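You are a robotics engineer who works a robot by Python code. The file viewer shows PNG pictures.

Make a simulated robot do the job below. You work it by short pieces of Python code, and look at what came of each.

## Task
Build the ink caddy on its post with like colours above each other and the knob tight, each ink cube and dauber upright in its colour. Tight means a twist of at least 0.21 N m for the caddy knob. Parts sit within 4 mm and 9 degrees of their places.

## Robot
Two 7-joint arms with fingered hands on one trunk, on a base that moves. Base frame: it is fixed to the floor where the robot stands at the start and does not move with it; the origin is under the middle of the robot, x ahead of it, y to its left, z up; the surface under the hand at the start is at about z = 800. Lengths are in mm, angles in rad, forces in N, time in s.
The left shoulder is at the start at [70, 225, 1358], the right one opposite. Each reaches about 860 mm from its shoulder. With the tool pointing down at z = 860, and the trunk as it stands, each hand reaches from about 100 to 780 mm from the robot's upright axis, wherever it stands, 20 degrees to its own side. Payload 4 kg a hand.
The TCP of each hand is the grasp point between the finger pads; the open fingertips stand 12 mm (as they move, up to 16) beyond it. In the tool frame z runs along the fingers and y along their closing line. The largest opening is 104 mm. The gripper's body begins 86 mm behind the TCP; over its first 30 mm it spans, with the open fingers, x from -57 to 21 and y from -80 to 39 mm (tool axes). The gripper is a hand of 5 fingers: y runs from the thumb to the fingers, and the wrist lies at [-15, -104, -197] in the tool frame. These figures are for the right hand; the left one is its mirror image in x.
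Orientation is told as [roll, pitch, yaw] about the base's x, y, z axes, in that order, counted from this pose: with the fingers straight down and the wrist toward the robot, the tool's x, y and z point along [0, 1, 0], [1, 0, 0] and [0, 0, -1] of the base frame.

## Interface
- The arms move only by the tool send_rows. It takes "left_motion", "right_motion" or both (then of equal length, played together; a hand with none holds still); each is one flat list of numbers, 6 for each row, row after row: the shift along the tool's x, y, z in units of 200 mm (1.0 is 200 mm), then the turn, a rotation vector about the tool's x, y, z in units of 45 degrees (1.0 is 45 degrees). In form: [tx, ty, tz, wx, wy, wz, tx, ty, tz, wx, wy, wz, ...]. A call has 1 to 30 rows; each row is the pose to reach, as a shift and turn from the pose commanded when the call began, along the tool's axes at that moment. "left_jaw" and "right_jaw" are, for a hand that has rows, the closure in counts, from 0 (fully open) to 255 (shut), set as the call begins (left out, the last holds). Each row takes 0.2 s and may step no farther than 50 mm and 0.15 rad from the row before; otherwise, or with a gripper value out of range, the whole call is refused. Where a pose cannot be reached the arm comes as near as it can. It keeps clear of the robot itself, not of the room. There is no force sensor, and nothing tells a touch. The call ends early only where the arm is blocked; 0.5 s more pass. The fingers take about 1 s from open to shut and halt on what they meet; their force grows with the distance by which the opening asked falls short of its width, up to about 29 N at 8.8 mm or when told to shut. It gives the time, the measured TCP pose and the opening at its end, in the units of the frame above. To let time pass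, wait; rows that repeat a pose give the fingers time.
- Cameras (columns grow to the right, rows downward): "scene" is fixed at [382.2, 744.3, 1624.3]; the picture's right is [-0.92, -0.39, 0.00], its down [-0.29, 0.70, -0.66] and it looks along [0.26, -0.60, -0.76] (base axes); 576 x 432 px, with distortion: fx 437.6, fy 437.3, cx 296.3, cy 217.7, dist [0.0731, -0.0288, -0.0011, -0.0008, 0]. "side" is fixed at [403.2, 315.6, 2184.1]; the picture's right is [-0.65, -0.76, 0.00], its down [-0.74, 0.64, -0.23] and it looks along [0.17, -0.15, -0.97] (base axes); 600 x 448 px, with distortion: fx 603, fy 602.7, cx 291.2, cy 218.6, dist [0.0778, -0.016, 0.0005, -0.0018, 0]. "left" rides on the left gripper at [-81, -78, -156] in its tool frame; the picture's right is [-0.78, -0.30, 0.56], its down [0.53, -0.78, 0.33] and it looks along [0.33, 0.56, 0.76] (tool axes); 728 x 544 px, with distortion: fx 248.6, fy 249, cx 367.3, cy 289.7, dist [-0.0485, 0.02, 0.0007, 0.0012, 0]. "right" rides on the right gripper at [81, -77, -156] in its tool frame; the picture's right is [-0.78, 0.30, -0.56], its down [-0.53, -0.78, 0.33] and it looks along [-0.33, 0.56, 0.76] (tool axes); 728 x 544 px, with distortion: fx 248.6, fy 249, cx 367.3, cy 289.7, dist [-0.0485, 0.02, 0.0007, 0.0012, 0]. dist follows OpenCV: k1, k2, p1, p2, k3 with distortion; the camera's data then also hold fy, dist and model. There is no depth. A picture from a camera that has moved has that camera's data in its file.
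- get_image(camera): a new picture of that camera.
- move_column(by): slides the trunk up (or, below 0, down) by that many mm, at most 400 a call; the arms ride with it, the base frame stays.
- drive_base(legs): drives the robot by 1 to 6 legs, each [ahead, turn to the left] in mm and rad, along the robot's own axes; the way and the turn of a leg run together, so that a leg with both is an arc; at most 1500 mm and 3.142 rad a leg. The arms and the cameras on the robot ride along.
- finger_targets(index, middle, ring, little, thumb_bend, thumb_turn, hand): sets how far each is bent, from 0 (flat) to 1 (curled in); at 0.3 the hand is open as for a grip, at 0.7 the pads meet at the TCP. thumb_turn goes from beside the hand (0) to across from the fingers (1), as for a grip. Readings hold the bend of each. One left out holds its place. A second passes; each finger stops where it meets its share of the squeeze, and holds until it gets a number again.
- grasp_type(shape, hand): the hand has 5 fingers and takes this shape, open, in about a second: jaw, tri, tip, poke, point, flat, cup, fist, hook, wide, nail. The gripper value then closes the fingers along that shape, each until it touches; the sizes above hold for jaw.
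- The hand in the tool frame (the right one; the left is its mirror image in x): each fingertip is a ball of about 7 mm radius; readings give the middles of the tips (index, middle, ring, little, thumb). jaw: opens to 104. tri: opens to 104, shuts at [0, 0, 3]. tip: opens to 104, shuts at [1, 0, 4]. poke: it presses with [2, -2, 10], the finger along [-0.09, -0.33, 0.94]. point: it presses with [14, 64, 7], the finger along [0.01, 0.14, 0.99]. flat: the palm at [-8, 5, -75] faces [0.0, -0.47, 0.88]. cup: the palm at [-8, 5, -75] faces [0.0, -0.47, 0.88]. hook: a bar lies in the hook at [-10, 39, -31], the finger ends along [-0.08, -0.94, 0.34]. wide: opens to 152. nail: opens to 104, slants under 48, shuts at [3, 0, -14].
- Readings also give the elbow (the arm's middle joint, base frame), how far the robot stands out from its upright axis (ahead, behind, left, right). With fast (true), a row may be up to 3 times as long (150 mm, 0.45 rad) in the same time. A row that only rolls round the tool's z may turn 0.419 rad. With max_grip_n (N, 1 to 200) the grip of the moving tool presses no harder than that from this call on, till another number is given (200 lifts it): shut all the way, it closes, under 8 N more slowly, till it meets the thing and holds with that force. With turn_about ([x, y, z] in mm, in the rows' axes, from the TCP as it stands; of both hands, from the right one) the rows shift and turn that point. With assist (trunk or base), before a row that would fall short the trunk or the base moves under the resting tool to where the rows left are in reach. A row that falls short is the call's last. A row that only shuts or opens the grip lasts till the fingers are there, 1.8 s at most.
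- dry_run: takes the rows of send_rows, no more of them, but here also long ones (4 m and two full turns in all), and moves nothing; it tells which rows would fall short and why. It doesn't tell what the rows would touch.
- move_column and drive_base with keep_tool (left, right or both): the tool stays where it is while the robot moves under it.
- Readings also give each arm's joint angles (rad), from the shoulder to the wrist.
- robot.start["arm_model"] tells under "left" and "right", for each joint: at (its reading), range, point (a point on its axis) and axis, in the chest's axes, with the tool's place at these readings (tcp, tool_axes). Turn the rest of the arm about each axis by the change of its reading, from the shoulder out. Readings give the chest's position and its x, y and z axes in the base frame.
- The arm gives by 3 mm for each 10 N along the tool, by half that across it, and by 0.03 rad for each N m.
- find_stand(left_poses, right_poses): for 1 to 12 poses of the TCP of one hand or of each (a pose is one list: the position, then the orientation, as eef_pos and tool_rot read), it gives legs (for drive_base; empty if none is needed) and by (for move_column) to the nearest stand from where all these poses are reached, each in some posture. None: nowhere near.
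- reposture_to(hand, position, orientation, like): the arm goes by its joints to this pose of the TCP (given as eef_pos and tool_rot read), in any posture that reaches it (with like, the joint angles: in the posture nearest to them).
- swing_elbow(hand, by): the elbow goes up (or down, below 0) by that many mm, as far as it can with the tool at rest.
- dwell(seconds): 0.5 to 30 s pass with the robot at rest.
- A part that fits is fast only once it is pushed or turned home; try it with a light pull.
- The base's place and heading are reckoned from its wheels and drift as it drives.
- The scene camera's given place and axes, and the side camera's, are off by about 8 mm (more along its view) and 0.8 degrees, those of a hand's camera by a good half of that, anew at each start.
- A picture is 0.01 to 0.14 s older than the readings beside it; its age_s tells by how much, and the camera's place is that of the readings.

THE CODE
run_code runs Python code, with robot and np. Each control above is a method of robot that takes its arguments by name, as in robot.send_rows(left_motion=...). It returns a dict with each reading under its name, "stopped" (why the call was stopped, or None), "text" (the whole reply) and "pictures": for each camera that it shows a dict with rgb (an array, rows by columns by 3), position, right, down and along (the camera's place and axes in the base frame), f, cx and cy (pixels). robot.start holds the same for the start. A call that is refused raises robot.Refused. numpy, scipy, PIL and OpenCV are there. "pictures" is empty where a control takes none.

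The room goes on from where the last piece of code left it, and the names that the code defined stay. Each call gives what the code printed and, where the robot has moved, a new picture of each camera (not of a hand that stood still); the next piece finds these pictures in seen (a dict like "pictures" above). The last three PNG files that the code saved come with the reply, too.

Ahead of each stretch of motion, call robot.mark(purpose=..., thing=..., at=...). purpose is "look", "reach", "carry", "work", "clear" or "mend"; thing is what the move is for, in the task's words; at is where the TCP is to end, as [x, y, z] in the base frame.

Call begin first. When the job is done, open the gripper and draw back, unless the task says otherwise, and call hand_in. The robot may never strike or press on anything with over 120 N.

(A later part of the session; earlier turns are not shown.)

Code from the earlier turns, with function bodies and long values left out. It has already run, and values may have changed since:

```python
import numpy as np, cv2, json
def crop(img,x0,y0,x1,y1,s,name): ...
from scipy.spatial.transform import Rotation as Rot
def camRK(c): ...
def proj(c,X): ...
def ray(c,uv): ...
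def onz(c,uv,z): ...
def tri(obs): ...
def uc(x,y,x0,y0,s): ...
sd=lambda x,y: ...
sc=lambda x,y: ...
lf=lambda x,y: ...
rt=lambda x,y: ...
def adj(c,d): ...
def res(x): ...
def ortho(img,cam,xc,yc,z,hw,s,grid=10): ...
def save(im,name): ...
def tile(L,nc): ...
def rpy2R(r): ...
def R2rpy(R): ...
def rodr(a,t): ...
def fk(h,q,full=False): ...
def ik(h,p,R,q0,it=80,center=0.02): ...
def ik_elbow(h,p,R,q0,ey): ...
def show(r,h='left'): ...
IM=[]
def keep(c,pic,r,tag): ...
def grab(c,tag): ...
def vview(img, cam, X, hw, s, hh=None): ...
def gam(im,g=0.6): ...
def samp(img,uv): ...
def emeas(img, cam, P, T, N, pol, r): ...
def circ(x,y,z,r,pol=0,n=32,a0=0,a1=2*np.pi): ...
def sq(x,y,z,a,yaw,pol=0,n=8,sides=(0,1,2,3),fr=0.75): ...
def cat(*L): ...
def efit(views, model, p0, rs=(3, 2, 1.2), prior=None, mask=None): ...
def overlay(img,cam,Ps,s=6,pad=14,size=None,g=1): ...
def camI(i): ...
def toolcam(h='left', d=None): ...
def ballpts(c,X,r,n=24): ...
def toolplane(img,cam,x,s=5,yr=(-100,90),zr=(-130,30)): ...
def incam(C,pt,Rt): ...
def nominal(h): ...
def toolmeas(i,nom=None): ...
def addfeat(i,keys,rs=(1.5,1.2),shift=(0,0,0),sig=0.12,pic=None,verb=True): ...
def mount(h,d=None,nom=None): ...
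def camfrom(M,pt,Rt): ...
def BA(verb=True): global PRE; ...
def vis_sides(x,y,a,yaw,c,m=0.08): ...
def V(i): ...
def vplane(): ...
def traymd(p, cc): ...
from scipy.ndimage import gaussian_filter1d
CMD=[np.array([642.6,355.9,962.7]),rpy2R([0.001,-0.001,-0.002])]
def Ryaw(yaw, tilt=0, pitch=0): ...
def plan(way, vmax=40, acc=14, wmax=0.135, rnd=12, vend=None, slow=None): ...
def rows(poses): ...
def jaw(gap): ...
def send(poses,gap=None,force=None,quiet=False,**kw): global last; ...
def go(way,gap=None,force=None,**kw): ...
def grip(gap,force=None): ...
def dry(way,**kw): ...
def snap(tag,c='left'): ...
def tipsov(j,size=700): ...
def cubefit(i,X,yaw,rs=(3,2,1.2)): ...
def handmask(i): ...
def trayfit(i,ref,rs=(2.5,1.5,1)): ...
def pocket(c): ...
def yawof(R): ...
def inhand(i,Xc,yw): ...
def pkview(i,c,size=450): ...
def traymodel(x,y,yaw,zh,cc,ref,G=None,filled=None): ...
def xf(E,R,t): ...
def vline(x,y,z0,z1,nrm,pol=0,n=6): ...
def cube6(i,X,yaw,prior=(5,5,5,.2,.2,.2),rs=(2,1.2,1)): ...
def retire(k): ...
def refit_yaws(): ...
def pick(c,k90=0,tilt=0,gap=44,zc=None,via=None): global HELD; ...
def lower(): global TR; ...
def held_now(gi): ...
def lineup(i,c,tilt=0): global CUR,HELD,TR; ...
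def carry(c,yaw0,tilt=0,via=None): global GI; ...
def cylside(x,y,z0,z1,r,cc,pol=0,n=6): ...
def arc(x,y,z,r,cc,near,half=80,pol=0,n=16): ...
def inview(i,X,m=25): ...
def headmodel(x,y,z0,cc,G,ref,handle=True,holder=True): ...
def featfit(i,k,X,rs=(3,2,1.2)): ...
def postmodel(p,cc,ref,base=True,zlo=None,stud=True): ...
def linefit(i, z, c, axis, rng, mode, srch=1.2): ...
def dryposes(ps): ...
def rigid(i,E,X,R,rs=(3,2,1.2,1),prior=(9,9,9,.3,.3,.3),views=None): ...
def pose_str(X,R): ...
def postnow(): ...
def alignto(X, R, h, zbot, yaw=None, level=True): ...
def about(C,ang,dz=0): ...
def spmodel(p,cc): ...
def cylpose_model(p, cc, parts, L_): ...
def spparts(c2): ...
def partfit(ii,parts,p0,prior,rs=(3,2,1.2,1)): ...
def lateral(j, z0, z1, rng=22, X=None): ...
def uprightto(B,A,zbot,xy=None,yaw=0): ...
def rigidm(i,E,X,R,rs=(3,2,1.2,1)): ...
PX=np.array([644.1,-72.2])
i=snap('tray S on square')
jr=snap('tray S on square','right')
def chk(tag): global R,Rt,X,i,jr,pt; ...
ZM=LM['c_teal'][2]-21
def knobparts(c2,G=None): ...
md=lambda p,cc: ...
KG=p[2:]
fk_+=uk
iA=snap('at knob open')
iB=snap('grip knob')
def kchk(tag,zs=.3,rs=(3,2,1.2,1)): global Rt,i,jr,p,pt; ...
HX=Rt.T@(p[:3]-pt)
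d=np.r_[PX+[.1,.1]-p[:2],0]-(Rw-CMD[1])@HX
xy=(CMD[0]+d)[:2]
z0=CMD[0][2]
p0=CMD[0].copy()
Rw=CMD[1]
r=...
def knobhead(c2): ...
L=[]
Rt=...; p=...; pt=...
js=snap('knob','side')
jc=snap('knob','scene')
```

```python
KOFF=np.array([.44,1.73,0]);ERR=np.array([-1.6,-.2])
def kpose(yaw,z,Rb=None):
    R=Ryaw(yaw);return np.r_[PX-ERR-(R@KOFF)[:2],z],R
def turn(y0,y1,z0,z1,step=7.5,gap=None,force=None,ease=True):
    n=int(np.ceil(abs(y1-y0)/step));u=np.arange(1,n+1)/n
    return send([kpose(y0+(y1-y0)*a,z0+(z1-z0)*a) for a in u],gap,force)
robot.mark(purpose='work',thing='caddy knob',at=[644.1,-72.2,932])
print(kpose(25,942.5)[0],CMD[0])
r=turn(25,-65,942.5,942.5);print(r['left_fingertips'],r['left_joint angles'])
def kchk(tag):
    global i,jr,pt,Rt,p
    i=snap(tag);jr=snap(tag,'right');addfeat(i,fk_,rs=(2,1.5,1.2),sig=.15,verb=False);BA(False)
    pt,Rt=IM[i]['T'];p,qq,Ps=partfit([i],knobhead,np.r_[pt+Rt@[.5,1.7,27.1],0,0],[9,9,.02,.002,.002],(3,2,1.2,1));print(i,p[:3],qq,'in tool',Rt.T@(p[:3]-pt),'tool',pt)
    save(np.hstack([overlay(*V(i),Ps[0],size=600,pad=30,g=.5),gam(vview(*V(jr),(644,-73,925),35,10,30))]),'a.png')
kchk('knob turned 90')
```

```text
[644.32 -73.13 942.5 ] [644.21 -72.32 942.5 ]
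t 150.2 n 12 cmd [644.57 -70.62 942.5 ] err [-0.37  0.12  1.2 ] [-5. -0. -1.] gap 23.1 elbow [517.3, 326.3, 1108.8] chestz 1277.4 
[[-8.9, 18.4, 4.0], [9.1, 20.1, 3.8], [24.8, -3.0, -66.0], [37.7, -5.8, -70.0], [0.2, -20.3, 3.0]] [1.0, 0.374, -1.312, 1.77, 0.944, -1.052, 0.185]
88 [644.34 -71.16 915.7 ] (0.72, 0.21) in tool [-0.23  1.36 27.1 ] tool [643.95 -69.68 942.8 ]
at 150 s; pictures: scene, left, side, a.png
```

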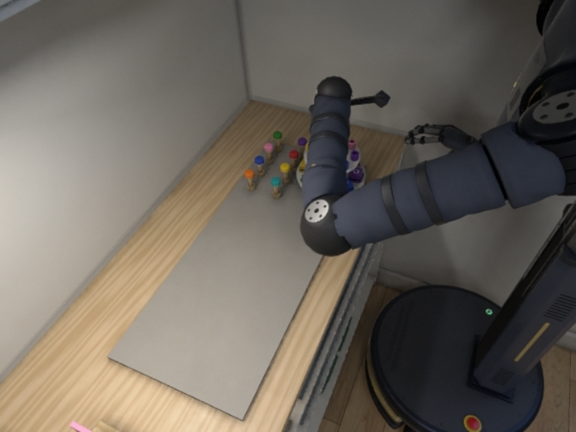

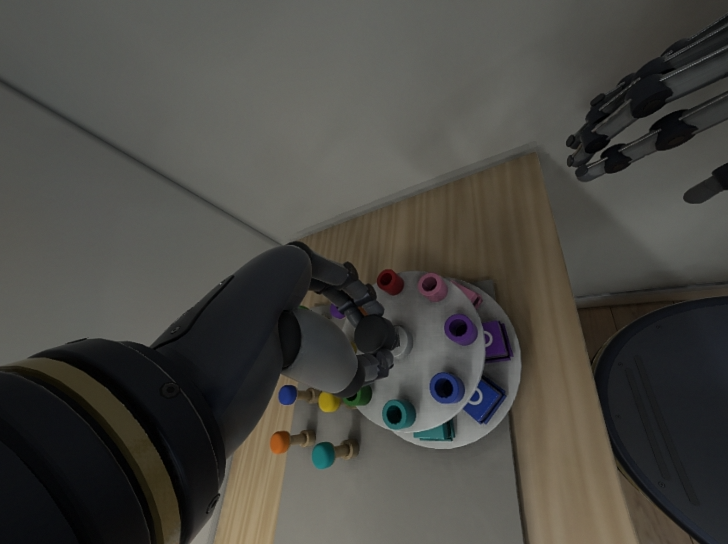

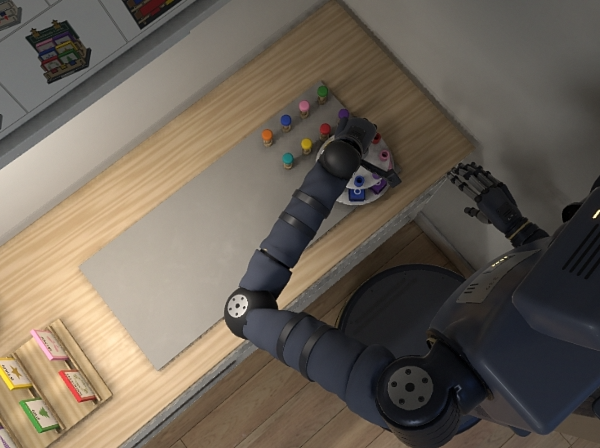

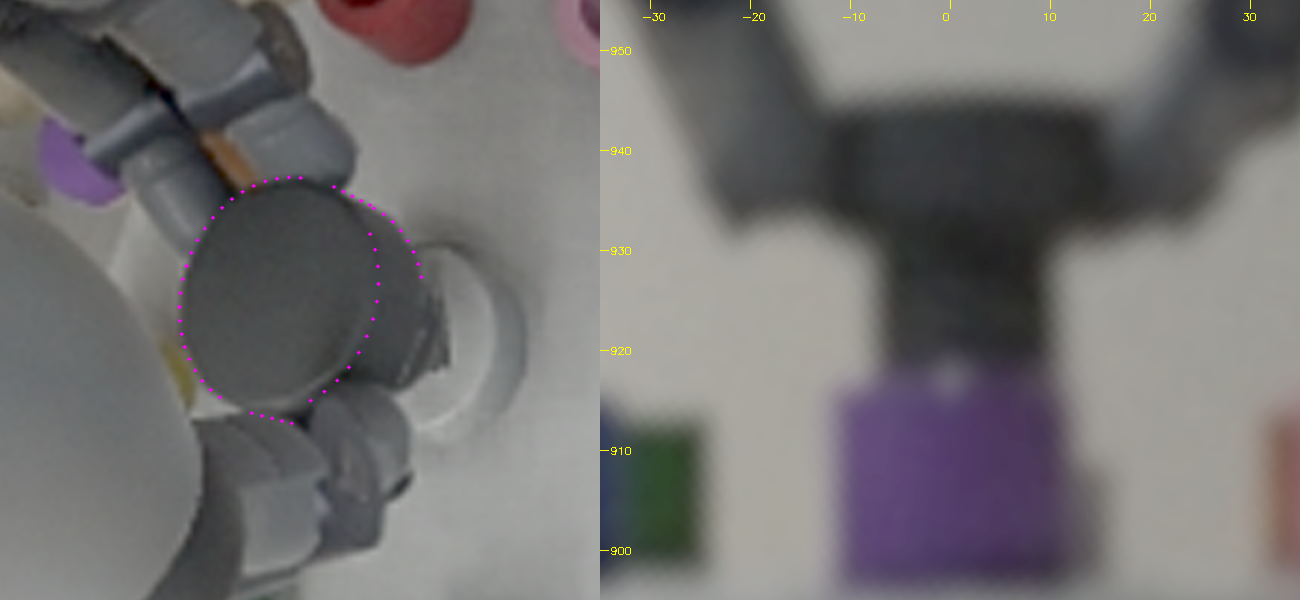

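```python
ERR=np.array([-.8,.5]);KOFF=np.array([0,1.4,0])
r=turn(-65,-155,941.5,939.5,step=9);print(r['left_fingertips'],r['left_joint angles'])
kchk('knob turned 180')
```

```text
t 152.5 n 10 cmd [646.17 -72.11 939.5 ] err [-3.47  0.51 -0.2 ] [ 1. -0. -5.] gap 23.2 elbow [552.1, 201.0, 1155.9] chestz 1277.5 
[[-8.9, 18.4, 4.0], [9.1, 20.1, 3.8], [24.8, -3.0, -66.0], [37.7, -5.8, -70.0], [-0.3, -20.0, 2.1]] [1.187, -0.005, -1.351, 0.984, 1.766, -1.648, -1.738]
90 [643.98 -70.06 912.31] (0.83, 0.19) in tool [-1.91  0.37 27.11] tool [645.15 -71.67 939.41]
at 153 s; pictures: scene, left, side, a.png
```

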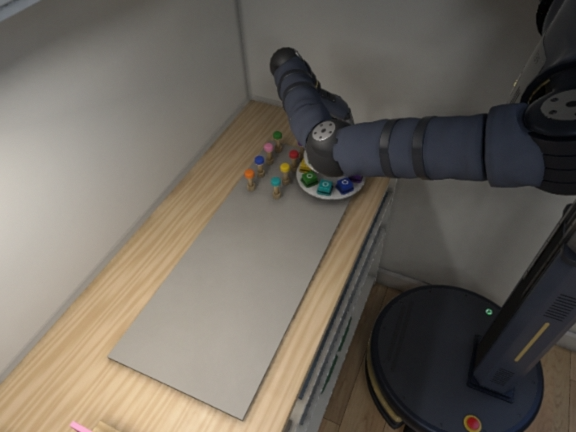

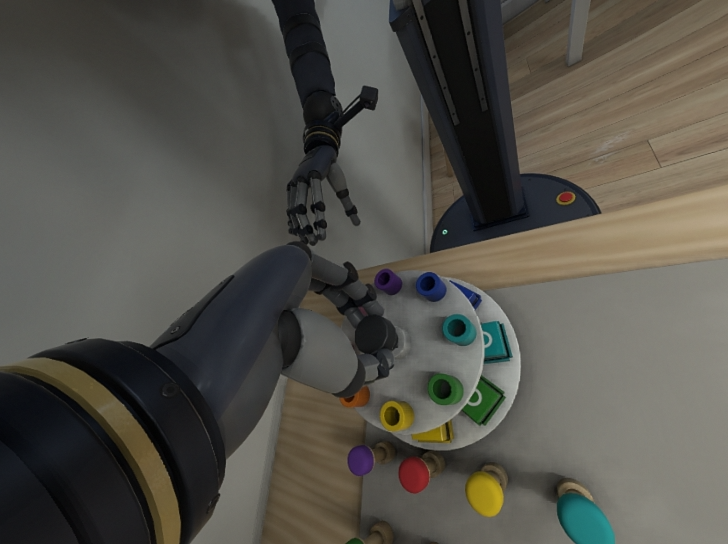

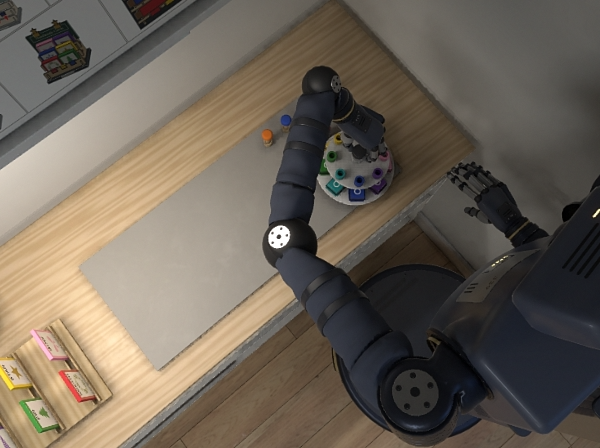

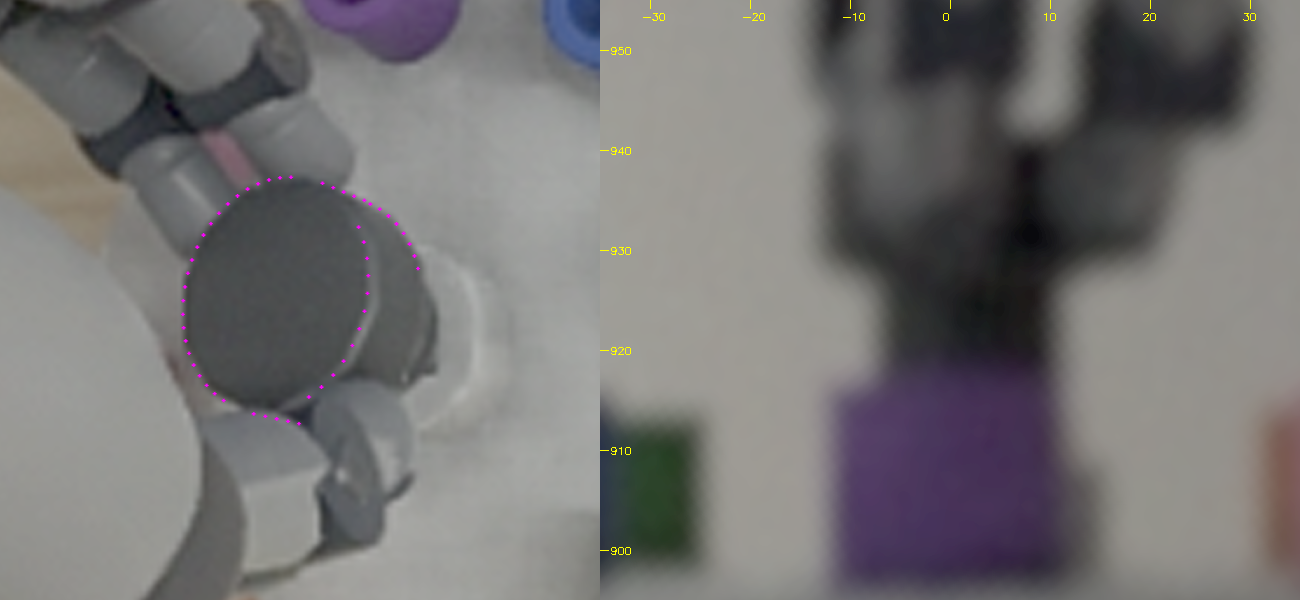

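```python
p0=CMD[0].copy();Rw=CMD[1]
r=send([(p0+[0,-.8*a,-5.5*a],Rw) for a in (.33,.67,1)]);print(r['left_fingertips'])
kchk('knob pushed')
```

```text
t 153.5 n 3 cmd [646.17 -72.91 934.  ] err [-3.07  1.21  5.  ] [ 0.  1. -3.] gap 23.5 elbow [553.3, 200.0, 1157.0] chestz 1276.8 
[[-9.1, 19.0, 3.1], [9.8, 17.9, 2.7], [24.8, -3.0, -66.0], [37.7, -5.8, -70.0], [-0.2, -19.7, 2.8]]
92 [643.88 -71.   911.73] (0.85, 0.17) in tool [-1.13  0.81 27.1 ] tool [645.06 -71.65 938.84]
at 153 s; pictures: scene, side, a.png
```

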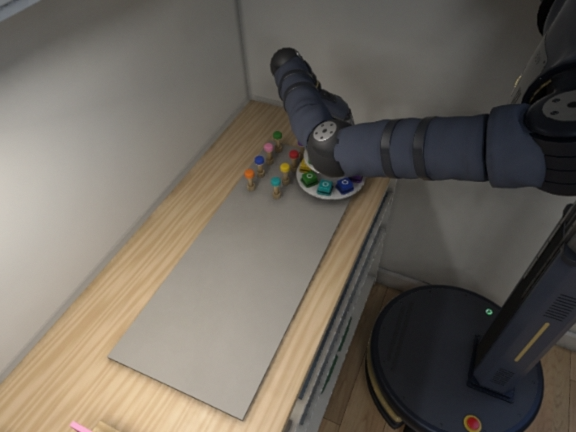

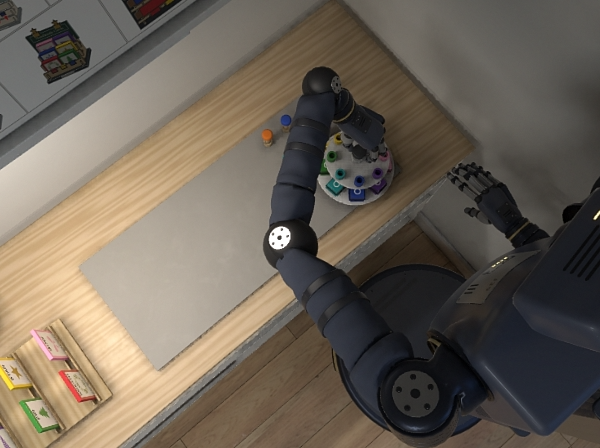

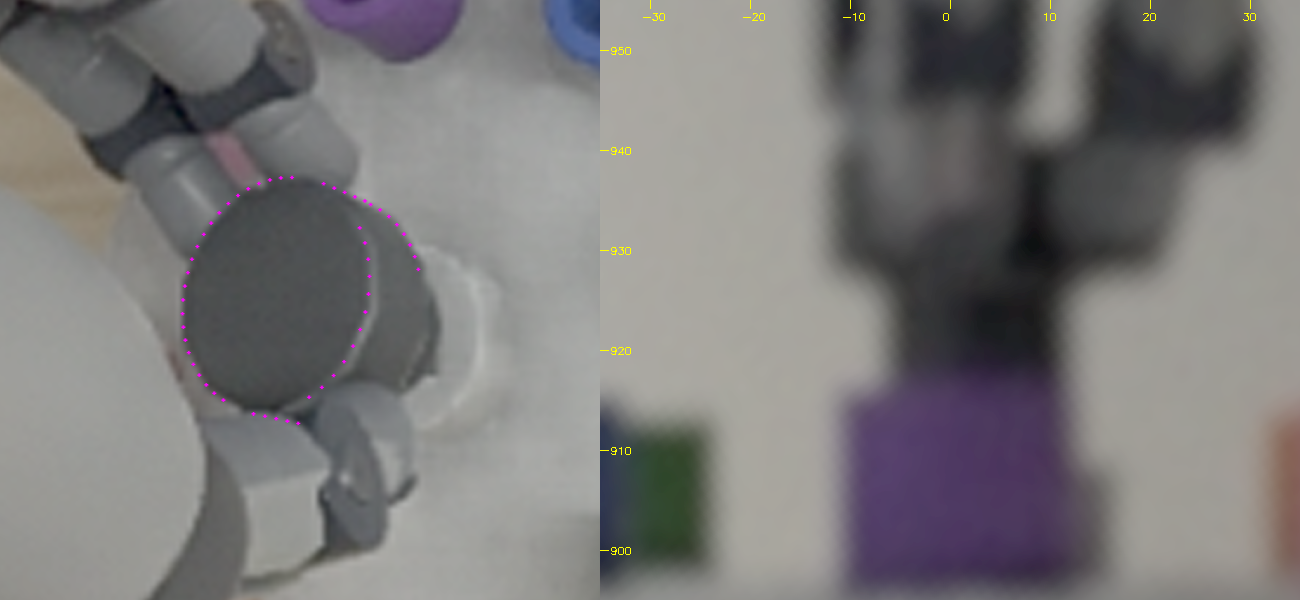

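```python
TC=np.array([645.3,-72.7])
def rollrows(y0,y1,z,vmax=20,acc=7,zfirst=None):
    L_=abs(y1-y0);s=np.linspace(0,L_,400);sm=(s[1:]+s[:-1])/2
    v=np.minimum(vmax,np.minimum(np.sqrt(2*acc*sm),np.sqrt(2*acc*(L_-sm))));t=np.r_[0,np.cumsum(np.diff(s)/v)];N=int(np.ceil(t[-1]))
    a=y0+np.sign(y1-y0)*np.interp(np.arange(1,N+1)/N*t[-1],t,s)
    return [(np.r_[TC,z],Ryaw(y)) for y in a]
YA,YB=15,-155
def back(z,y0=None):
    y0=yawof(CMD[1]) if y0 is None else y0
    return send([(np.r_[TC,z],Ryaw(y0)),(np.r_[TC,z],Ryaw(y0))]+rollrows(y0,YA,z,22,9),gap=44)
def knobz(j):
    # height of the knob's foot from its head outline, with the knob on the post axis
    pt,Rt=IM[j]['T'];p,qq,Ps=partfit([j],knobhead,np.r_[PX,KZ,0,0],[.25,.25,9,.002,.002],(2.5,1.2,1));return p,qq,Ps[0]
KZ=911.7
r=back(938.5,-155)
i=snap('knob free');jr=snap('knob free','right');addfeat(i,fk_,rs=(2,1.5,1.2),sig=.15,verb=False);BA(False);p,qq,Ps=knobz(i);print(p[:3],qq,IM[i]['T'][0])
save(np.hstack([overlay(*V(i),Ps,size=600,pad=30,g=.5),gam(vview(*V(jr),(644,-73,925),35,10,30))]),'b.png')
if np.linalg.norm(p[:2]-PX)<1.5:
    r=grip(0,12);print(r['left_fingertips'])
    r=send(rollrows(YA,YB,936.5,16,6));print(r['left_fingertips'])
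    kchk('knob stroke 2');print(knobz(i)[:2])
```

```text
t 156.3 n 12 cmd [645.3 -72.7 938.5] err [-2.3  0.8  0. ] [-5.  2. -3.] gap 44.4 elbow [487.1, 211.4, 1051.1] chestz 1276.7 
[643.83 -72.93 913.3 ] (0.74, 0.19) [643.46 -73.24 939.34]
t 157.8 n 1 cmd [645.3 -72.7 938.5] err [-2.   0.5 -0.1] [-1.  2. -3.] gap 23.9 elbow [487.1, 211.4, 1051.1] chestz 1276.7 
[[-8.6, 18.3, 3.3], [6.9, 18.3, 4.3], [25.0, -8.0, -59.8], [35.4, -8.6, -66.3], [-1.6, -20.3, 3.0]]
t 161.1 n 14 cmd [645.3 -72.7 936.5] err [-2.1  0.   1. ] [-1.  0. -3.] gap 23.9 elbow [551.8, 200.7, 1158.0] chestz 1279.5 
[[-8.5, 18.4, 3.2], [9.3, 17.3, 4.1], [24.6, -3.9, -65.9], [36.9, -6.5, -71.2], [-0.3, -22.0, 3.0]]
96 [643.63 -71.34 910.75] (0.83, 0.17) in tool [-1.05  0.55 27.09] tool [644.59 -71.98 937.84]
(array([643.8 , -72.26, 910.88,  -0.  ,  -0.01]), (0.93, 0.16))
at 161 s; pictures: scene, side, b.png, a.png
```

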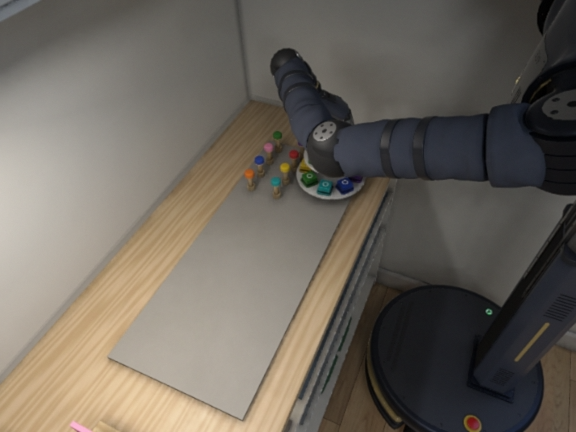

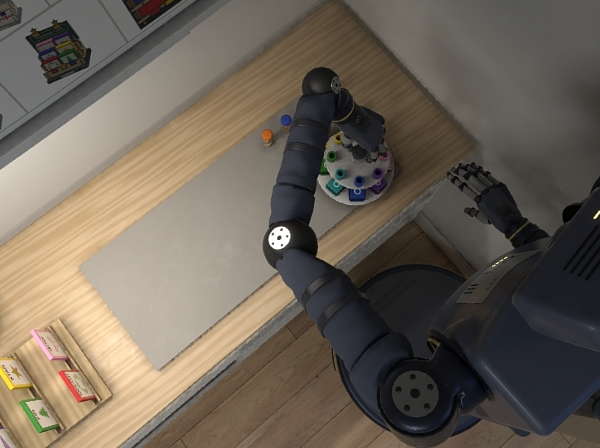

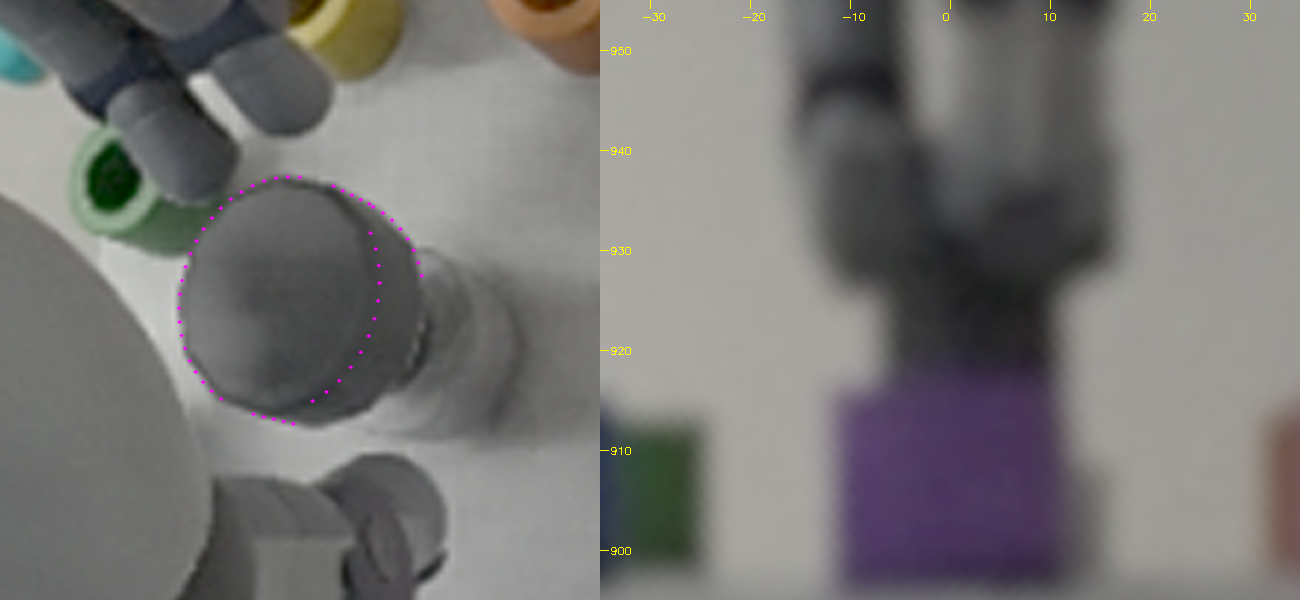

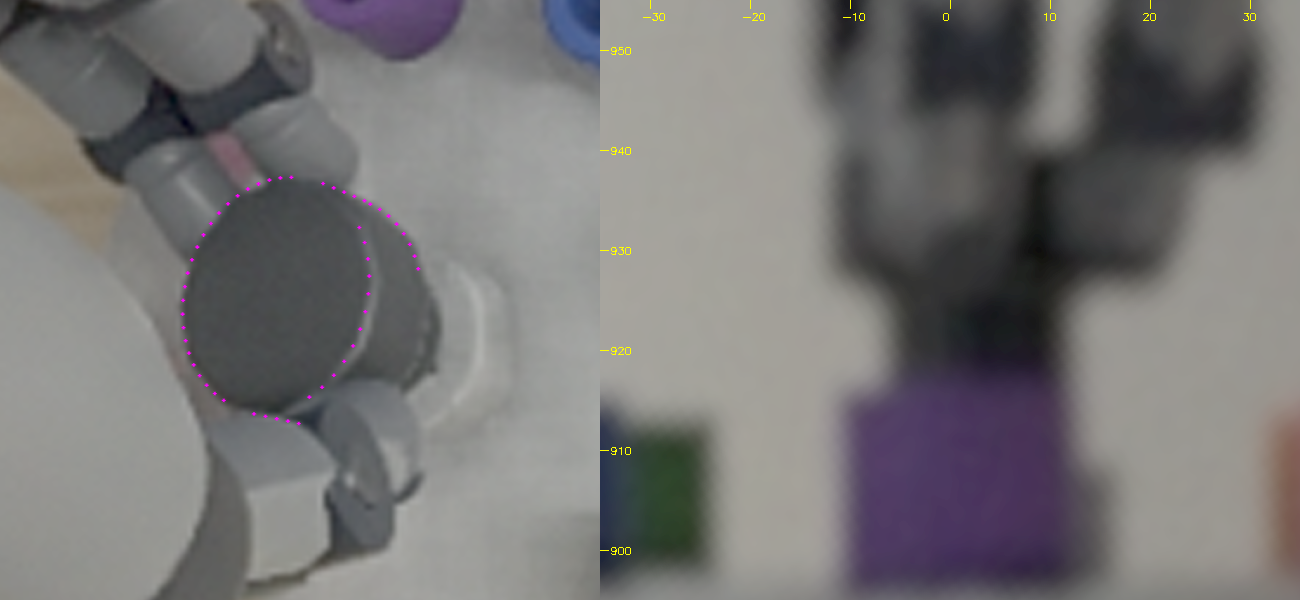

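```python
def shiftof(j0,j1,X,hw,hh):
    a=vview(*V(j0),X,hw,5,hh)[25:,50:].astype(np.float32).mean(2);b=vview(*V(j1),X,hw,5,hh)[25:,50:].astype(np.float32).mean(2)
    w=np.eye(2,3,dtype=np.float32);cv2.findTransformECC(a,b,w,cv2.MOTION_TRANSLATION,(3,60,1e-5),None,5);return (w[:,2]/5*[1,-1]).round(2)
rj=[j for j in range(76,len(IM)) if IM[j]['cam']=='right']
for j in rj: print(j,IM[j]['tag'],'dauber L',shiftof(rj[0],j,(654,0,873),24,14),'dauber R',shiftof(rj[0],j,(636,-125,873),22,14),'spacer',shiftof(rj[0],j,(644,-70,876),24,14),'cups',shiftof(rj[0],j,(650,-30,905),35,16),'cubes',shiftof(rj[0],j,(644,-70,835),60,22))
for j in (88,90,92,94,96): addfeat(j,fk_,rs=(1.5,1.2),sig=.15)
```

```text
76 tray S released dauber L [ 0. -0.] dauber R [0. 0.] spacer [-0. -0.] cups [-0.  0.] cubes [-0. -0.]
81 knob over stud dauber L [-0.03  0.01] dauber R [ 0.14 -0.01] spacer [0.08 0.03] cups [1.74 0.18] cubes [ 0.05 -0.  ]
83 knob on stud dauber L [ 0.35 -0.3 ] dauber R [ 0.21 -0.35] spacer [ 0.4  -0.35] cups [ 1.99 -0.35] cubes [ 0.36 -0.2 ]
85 knob on stud 2 dauber L [ 0.07 -0.08] dauber R [ 0.15 -0.12] spacer [ 0.16 -0.08] cups [ 1.72 -0.22] cubes [ 0.05 -0.13]
89 knob turned 90 dauber L [-0.12  0.06] dauber R [-0.08  0.21] spacer [0.01 0.08] cups [1.72 0.3 ] cubes [-0.16  0.03]
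91 knob turned 180 dauber L [-0.5   0.25] dauber R [-0.36  0.46] spacer [-0.37  0.28] cups [1.1  0.34] cubes [-0.45  0.29]
93 knob pushed dauber L [ 0.33 -0.1 ] dauber R [ 0.24 -0.18] spacer [ 0.39 -0.03] cups [ 1.97 -0.09] cubes [ 0.35 -0.05]
95 knob free dauber L [-0.22 -0.07] dauber R [-0.19  0.13] spacer [-0.17 -0.01] cups [ 1.47 -0.05] cubes [-0.3  -0.03]
97 knob stroke 2 dauber L [ 0.34 -0.06] dauber R [ 0.36 -0.07] spacer [0.54 0.05] cups [ 2.05 -0.09] cubes [ 0.49 -0.13]
88 d_orange(0.1,-0.0) d_teal(-0.1,0.0) d_blue(0.1,-0.1) u_Tred(0.0,-0.1) u_Tteal(-0.1,-0.0) u_Tblue(0.0,0.1) u_Tpurple(0.0,-0.0) u_Tpink(-0.0,0.0)
90 d_red(0.0,-0.1) d_yellow(0.0,-0.1) d_purple(0.0,-0.1) u_Tyellow(-0.1,-0.0) u_Tgreen(-0.0,0.0) u_Tteal(0.0,0.0) u_Tblue(0.0,0.0) u_Tpurple(-0.0,0.1)
92 d_red(0.0,0.1) d_yellow(-0.0,0.0) d_purple(-0.0,0.0) u_Tyellow(0.0,-0.0) u_Tgreen(0.0,-0.0) u_Tteal(0.0,-0.0) u_Tblue(0.0,-0.0) u_Tpurple(-0.1,-0.0)
94 d_red(-0.1,0.0) d_green(-0.2,0.0) d_blue(0.1,0.2) d_purple(-0.0,0.1) d_pink(0.1,-0.0) u_Tred(-0.0,0.0) u_Torange(0.0,-0.1) u_Tpurple(0.1,0.1) u_Tpink(-0.0,-0.0)
96 d_red(0.0,0.0) d_yellow(0.0,0.0) d_purple(-0.1,0.1) u_Tyellow(0.0,-0.0) u_Tgreen(0.0,-0.0) u_Tteal(-0.0,-0.0) u_Tblue(0.0,-0.0) u_Tpurple(-0.1,-0.0)
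at 161 s; pictures: none, as the robot has not moved
```

```python
def knobpoly(j,X):
    # phase (mod 30 degrees) of the twelve-sided head from its outline
    C=camI(j);img=IM[j]['pic']['rgb'];v=C[1][:2]-X[:2];a0=np.arctan2(v[1],v[0]);out=[]
    for z,a1,a2,pol in ((KG[1]-.5,a0+np.radians(95),a0+np.radians(265),0),(KG[1]-.7,a0-np.radians(60),a0+np.radians(60),0)):
        n=int((a2-a1)*40);E=circ(X[0],X[1],X[2]+z,KG[0]-.3,pol,n,a1,a2);q,nn,w=emeas(img,C,*E,1.5)
        Q=onz(C,q,X[2]+z)[:,:2]-X[:2];out.append(np.c_[np.arctan2(Q[:,1],Q[:,0]),np.linalg.norm(Q,axis=1),w])
    best=[]
    for ph in np.arange(0,30,.5):
        c=0
        for o in out:
            o=o[o[:,2]>.3];d=(o[:,0]-np.radians(ph)+np.pi/12)%(np.pi/6)-np.pi/12;e=o[:,1]-15/np.cos(d)
            A=np.c_[np.ones(len(o)),np.cos(o[:,0]),np.sin(o[:,0])];ww=np.ones(len(o))
            for k in range(3):
                r_=e-A@np.linalg.lstsq(A*ww[:,None],e*ww,rcond=None)[0];ww=1/np.sqrt(1+(r_/.2)**2)
            c+=np.log(1+(r_/.2)**2).sum()
        best.append(c)
    best=np.array(best);return np.argmin(best)*.5,round(float(best.max()/best.min()),2)
def kstate(tag):
    global KZ
    j=snap(tag);addfeat(j,fk_,rs=(2,1.5,1.2),sig=.15,verb=False);BA(False);p,qq,Ps=knobz(j);pt,Rt=IM[j]['T'];ph,cf=knobpoly(j,p[:3])
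    lag=(yawof(Rt)-yawof(CMD[1])+180)%360-180
    print('  ',j,tag,'knob',p[:3],qq,'phase world',ph,'in hand',round((ph-yawof(Rt))%30,1),cf,'tool',pt,'twist lag mrad',round(np.radians(lag)*1000,1))
    save(overlay(*V(j),Ps,size=500,pad=25,g=.5),'a.png');return p[2],lag,j
for j in (88,90,92,94,96):
    p,qq,Ps=knobz(j);ph,cf=knobpoly(j,p[:3]);print(j,p[:3],ph,round((ph-yawof(IM[j]['T'][1]))%30,1),cf,np.radians(yawof(IM[j]['T'][1])-yawof(IM[j]['cmd'][1]))*1000)
YA,YB=15,-160;KZ=910.8
def cycle(yb=None,force=12):
    global KZ
    z=KZ+26.8
    back(z);grip(0,force);kstate('gripped')
    r=send(rollrows(YA,YB if yb is None else yb,z-1.3,18,7))
    KZ,lag,j=kstate('turned');return lag
cycle()
```

```text
88 [644.56 -71.33 915.54] 3.0 8.0 1.97 -0.4343160657527301
90 [643.7  -72.53 911.09] 6.0 11.2 2.34 -2.7868836699789408
92 [643.9  -72.51 911.49] 4.0 9.2 2.24 -2.7720047871968854
94 [643.83 -72.99 913.3 ] 2.5 17.7 1.35 -3.121435454544066
96 [643.8  -72.26 910.88] 16.5 21.6 2.83 -2.074589447502497
t 164.0 n 12 cmd [645.3 -72.7 937.6] err [-2.9  1.3  0.1] [-4.  2.  1.] gap 43.5 elbow [486.7, 211.8, 1053.3] chestz 1277.7 
t 165.5 n 1 cmd [645.3 -72.7 937.6] err [-2.3  0.2 -1.4] [-0.  4. -1.] gap 24.7 elbow [486.7, 211.8, 1053.3] chestz 1277.6 
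   98 gripped knob [643.82 -72.45 911.68] (0.63, 0.27) phase world 16.5 in hand 1.6 1.53 tool [643.22 -72.39 937.2 ] twist lag mrad -1.9
t 168.6 n 13 cmd [645.3 -72.7 936.3] err [-1.8  0.5 -0.1] [-9.  5.  1.] gap 22.0 elbow [554.7, 191.3, 1169.2] chestz 1278.1 
   99 turned knob [643.85 -72.57 910.  ] (0.87, 0.17) phase world 25.0 in hand 4.9 2.33 tool [644.98 -71.82 937.25] twist lag mrad 1.3
at 169 s; pictures: scene, left, side, a.png
```

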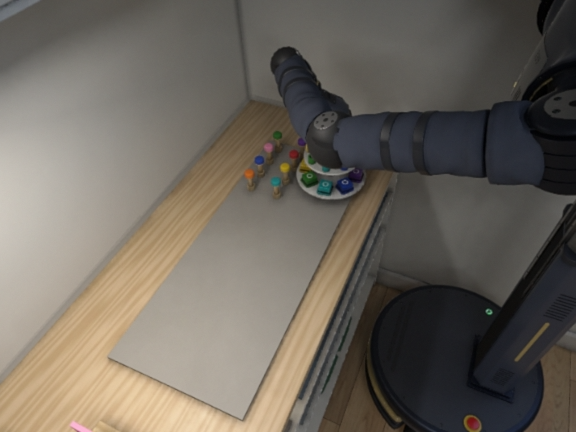

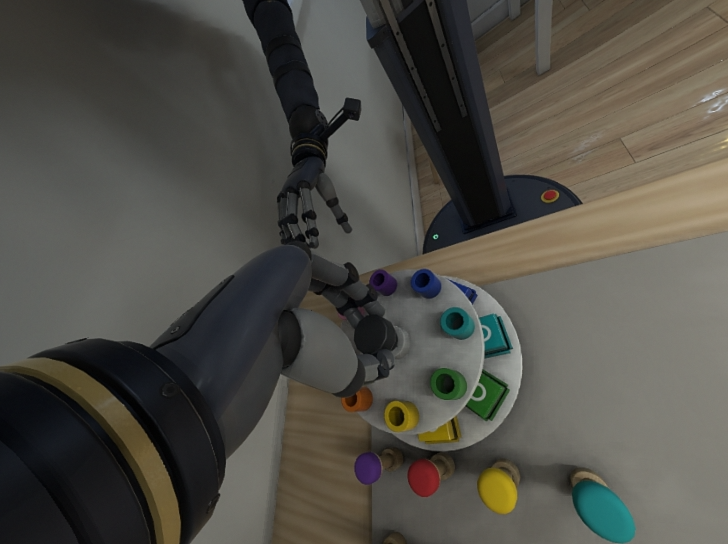

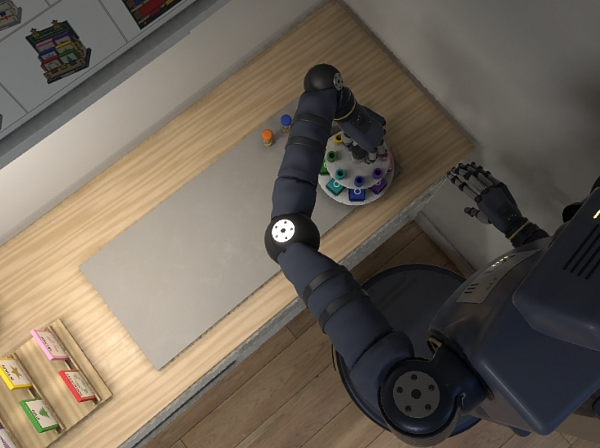

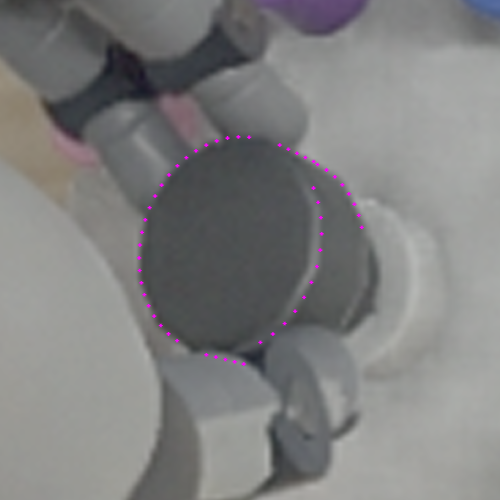

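```python
PH=[]
def cycle(yb=None,force=12):
    global KZ
    z=KZ+26.8;z0=KZ
    back(z);grip(0,force);_,_,j0=kstate('gripped')
    r=send(rollrows(YA,YB if yb is None else yb,z-1.0,18,7));print('   tips',r['left_fingertips'][:2],r['left_fingertips'][4])
    KZ,lag,j=kstate('turned')
    ph=[(knobpoly(k,knobz(k)[0][:3])[0]-yawof(IM[k]['T'][1])) for k in (j0,j)];slip=(ph[1]-ph[0]+15)%30-15
    print('== sank',round(z0-KZ,2),'slip',round(slip,1),'lag',round(np.radians(lag)*1000,1))
    return z0-KZ>.35 and abs(slip)<7 and np.radians(lag)<.006
for n in range(3):
    if not cycle(): break
```

```text
t 172.4 n 13 cmd [645.3 -72.7 936.8] err [-1.7 -0.3 -0.4] [-8. -2. -1.] gap 43.5 elbow [517.9, 223.5, 1089.9] chestz 1276.9 
t 173.9 n 1 cmd [645.3 -72.7 936.8] err [-1.2  1.  -0.1] [-5. -2. -1.] gap 22.8 elbow [517.9, 223.5, 1089.9] chestz 1276.9 
   100 gripped knob [643.83 -72.28 910.99] (0.56, 0.34) phase world 24.0 in hand 9.1 1.76 tool [643.09 -73.06 936.53] twist lag mrad -2.6
t 176.9 n 13 cmd [645.3 -72.7 935.8] err [-0.8  1.6  0.3] [-5.  4.  1.] gap 22.1 elbow [558.7, 192.3, 1178.0] chestz 1278.7 
   tips [[-7.9, 17.6, 3.5], [9.0, 19.5, 2.6]] [-1.2, -20.1, 3.0]
   101 turned knob [644.11 -72.13 909.85] (0.81, 0.17) phase world 29.5 in hand 9.2 2.53 tool [644.97 -71.54 936.39] twist lag mrad 5.2
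== sank 0.14 slip 0.0 lag 5.2
at 177 s; pictures: scene, side, a.png
```

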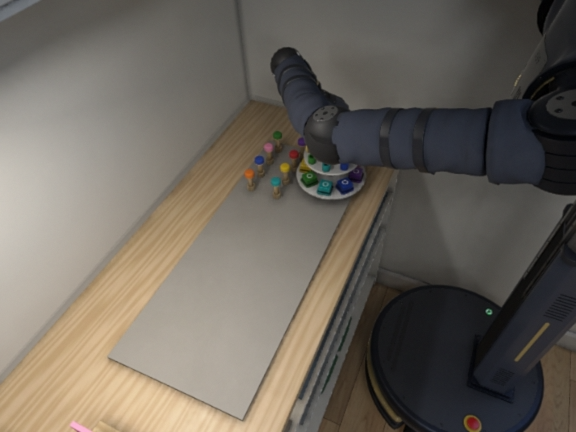

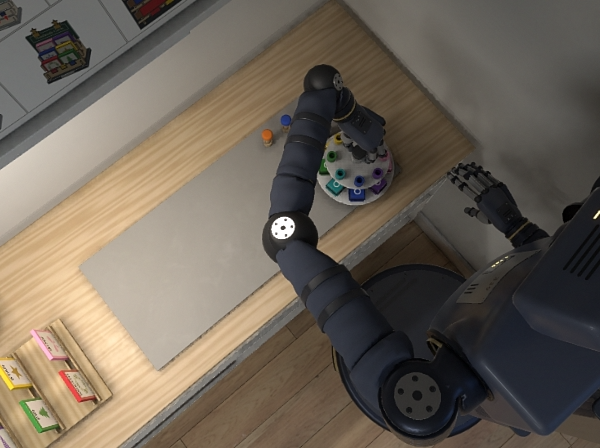

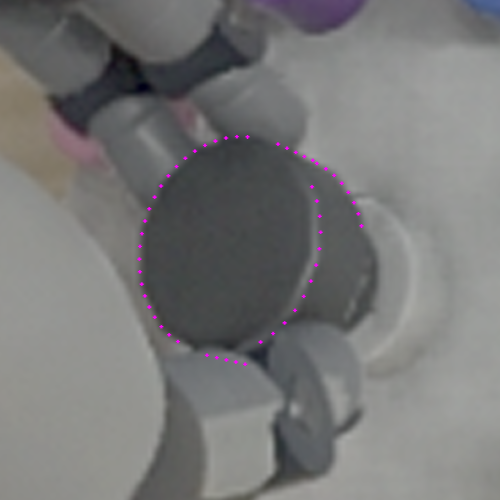

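```python
KA=np.array([643.9,-72.4])
def knobz(j):
    md=lambda p,cc:cylpose_model(np.r_[KA,p[0],0,0],cc,knobhead,0)
    p,inl,med=efit([V(j)],md,[KZ],(2.5,1.2,1));return np.r_[KA,p[0],0,0],(round(inl,2),round(med,2)),md(p,camI(j))[0]
for j in (90,92,96,99,101,94,98,100): print(j,IM[j]['tag'],knobz(j)[0][2].round(2),knobz(j)[1])
jr=snap('knob','right')
save(np.hstack([gam(vview(*V(j),(644,-73,925),25,9,25),.5) for j in (93,97,jr)]),'a.png')
def vertical(j,u0,u1,z0,z1,sgn):
    C=camI(j);X=np.r_[PX,0];v=X-C[1];v[2]=0;v/=np.linalg.norm(v);e=np.array([v[1],-v[0],0]);z=np.arange(z0,z1,.05);g=0
    for u in np.linspace(u0,u1,5): g=g+samp(IM[j]['pic']['rgb'],proj(C,X+u*e+z[:,None]*[0,0,1.])).mean(1)/5
    m=sgn*np.gradient(gaussian_filter1d(g,8,mode='nearest'));k=np.argmax(m);w=np.clip(m-.6*m[k],0,None)*(np.abs(z-z[k])<3);return round((w*z).sum()/w.sum(),2)
save(np.hstack([overlay(*V(j),np.vstack([knobz(j)[2],circ(*KA,906,13.6)[0]]),size=450,pad=8,g=.5) for j in (92,99,101)]),'b.png')
```

```text
90 knob turned 180 911.3 (0.89, 0.19)
92 knob pushed 911.62 (0.91, 0.25)
96 knob stroke 2 910.96 (0.89, 0.23)
99 turned 910.34 (0.87, 0.2)
101 turned 909.84 (0.81, 0.23)
94 knob free 912.49 (0.65, 0.31)
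98 gripped 911.72 (0.63, 0.26)
100 gripped 911.26 (0.61, 0.3)
at 177 s; pictures: a.png, b.png
```

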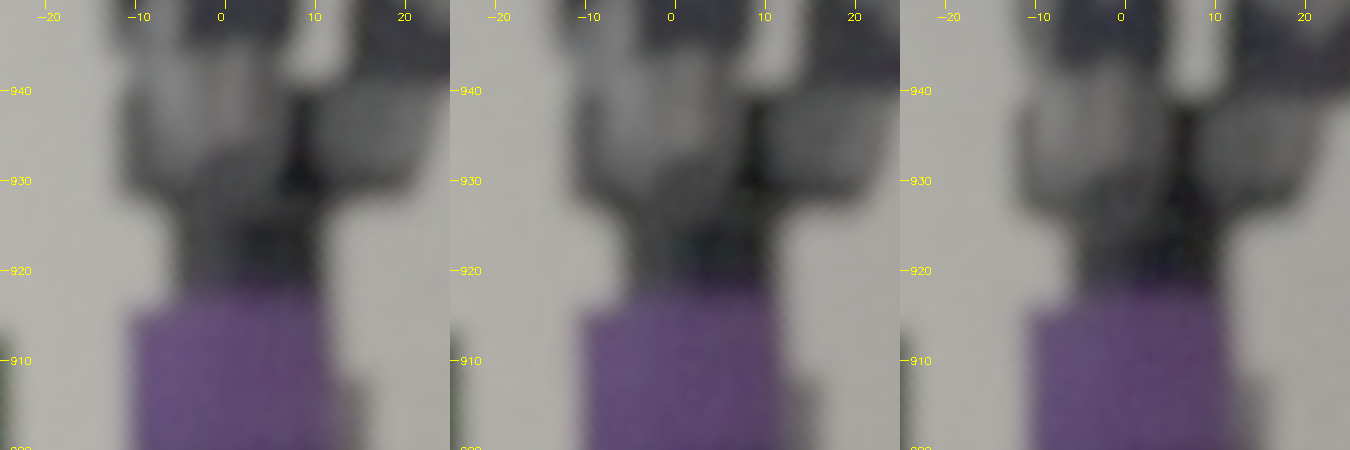

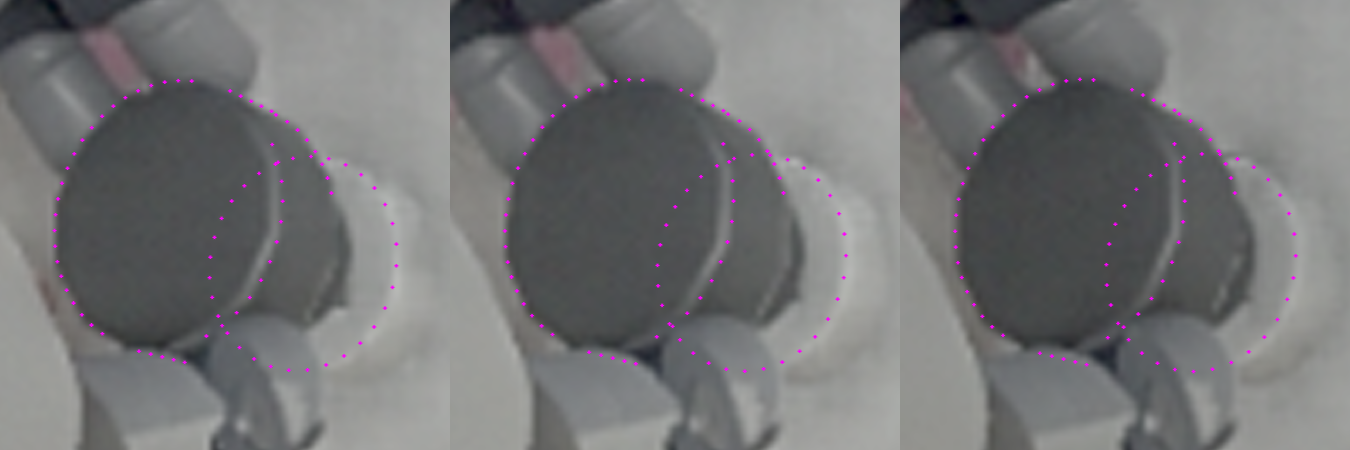

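```python
def rows(poses):
    pc,Rc=CMD;out=[];prev=np.zeros(3)
    for p,R in poses:
        w=Rot.from_matrix(Rc.T@R).as_rotvec();a=np.linalg.norm(w)
        if a>1e-6:
            w2=w*(a-2*np.pi)/a
            if np.linalg.norm(w2-prev)<np.linalg.norm(w-prev): w=w2
        prev=w;out+=[float(round(v,6)) for v in np.r_[Rc.T@(p-pc)/200,w/(np.pi/4)]]
    return out
z=CMD[0][2]
okr=dryposes([(np.r_[TC,z],Ryaw(y)) for y in (-175,-190,-130,-60,0,30,35)])
YNOW=-160
def back(z):
    global YNOW
    y0=YNOW;r=send([(np.r_[TC,z],Ryaw(y0)),(np.r_[TC,z],Ryaw(y0))]+rollrows(y0,YA,z,22,9),gap=44);YNOW=YA;return r
def cycle(yb=None,force=12):
    global KZ,YNOW
    z=KZ+26.8;z0=KZ;yb=YB if yb is None else yb
    back(z);grip(0,force);_,_,j0=kstate('gripped')
    r=send(rollrows(YA,yb,z-1.0,19,7));YNOW=yb;print('   tips',r['left_fingertips'][:2],r['left_fingertips'][4],r['left_joint angles'])
    KZ,lag,j=kstate('turned')
    ph=[(knobpoly(k,knobz(k)[0][:3])[0]-yawof(IM[k]['T'][1])) for k in (j0,j)];slip=(ph[1]-ph[0]+15)%30-15
    print('== sank',round(z0-KZ,2),'slip',round(slip,1),'lag',round(np.radians(lag)*1000,1))
    return z0-KZ>.3 and abs(slip)<7 and np.radians(lag)<.010
if okr: YA,YB=25,-182
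KZ=909.84
for n in range(3):
    if not cycle(): break
```

```text
every row is in reach

t 181.0 n 13 cmd [645.3  -72.7  936.64] err [-1.    1.5  -0.24] [-1.  2. -4.] gap 44.6 elbow [515.6, 202.3, 1092.3] chestz 1277.9 
t 182.5 n 1 cmd [645.3  -72.7  936.64] err [-1.    1.1  -0.84] [-1.  2. -3.] gap 24.3 elbow [514.8, 202.4, 1091.2] chestz 1277.9 
   103 gripped knob [643.9  -72.4  910.34] (0.67, 0.3) phase world 29.0 in hand 4.1 2.04 tool [643.9  -72.1  936.21] twist lag mrad -2.2
t 185.7 n 14 cmd [645.3  -72.7  935.64] err [-2.2   1.   -0.44] [-6.  3.  4.] gap 24.0 elbow [557.0, 145.7, 1191.8] chestz 1278.3 
   tips [[-9.1, 17.9, 3.5], [8.3, 16.1, 4.1]] [-0.7, -21.1, 3.5] [1.302, -0.176, -1.604, 0.74, 1.895, -1.787, -2.222]
   104 turned knob [643.9 -72.4 908.7] (0.76, 0.24) phase world 6.5 in hand 8.0 2.3 tool [644.21 -72.34 935.65] twist lag mrad 9.4
== sank 1.14 slip 3.8 lag 9.4
t 189.8 n 14 cmd [645.3 -72.7 935.5] err [-2.6  0.6 -0.2] [-6.  2. -3.] gap 44.1 elbow [523.5, 209.8, 1102.4] chestz 1279.3 
t 191.5 n 1 cmd [645.3 -72.7 935.5] err [-1.  -0.5 -0.2] [-2. -2. -7.] gap 25.5 elbow [523.4, 206.2, 1100.9] chestz 1279.4 
   105 gripped knob [643.9  -72.4  909.62] (0.57, 0.28) phase world 6.0 in hand 11.4 1.67 tool [644.09 -72.18 935.3 ] twist lag mrad -7.2
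t 194.7 n 14 cmd [645.3 -72.7 934.5] err [-1.7  1.3  0.3] [-5.  2.  0.] gap 24.3 elbow [554.7, 147.8, 1193.9] chestz 1279.1 
   tips [[-8.1, 16.8, 3.7], [9.1, 17.3, 4.2]] [-0.1, -20.8, 2.6] [1.311, -0.175, -1.628, 0.747, 1.916, -1.778, -2.225]
   106 turned knob [643.9  -72.4  907.53] (0.74, 0.35) phase world 11.0 in hand 12.6 2.22 tool [643.61 -71.91 934.96] twist lag mrad 6.2
== sank 1.17 slip 0.7 lag 6.2
t 199.0 n 14 cmd [645.3  -72.7  934.33] err [-1.7   1.3   0.37] [-3.  2. -1.] gap 45.8 elbow [533.4, 208.5, 1117.5] chestz 1278.6 
t 200.5 n 1 cmd [645.3  -72.7  934.33] err [-1.9   1.3   0.27] [-3.  2. -5.] gap 26.9 elbow [533.4, 208.5, 1117.5] chestz 1278.6 
   107 gripped knob [643.9  -72.4  908.97] (0.65, 0.25) phase world 11.0 in hand 16.3 2.32 tool [643.36 -72.37 934.16] twist lag mrad -5.4
t 203.7 n 14 cmd [645.3  -72.7  933.33] err [-0.8  -0.2   0.47] [-12.   8.   1.] gap 25.4 elbow [557.0, 146.1, 1195.1] chestz 1279.7 
   tips [[-7.5, 18.7, 4.0], [9.1, 18.0, 3.2]] [-0.6, -19.2, 3.3] [1.316, -0.178, -1.649, 0.737, 1.941, -1.768, -2.238]
   108 turned knob [643.9 -72.4 907. ] (0.78, 0.24) phase world 17.0 in hand 18.6 1.63 tool [644.78 -72.14 933.75] twist lag mrad 6.5
== sank 0.53 slip 2.3 lag 6.5
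at 204 s; pictures: scene, left, side, a.png
```

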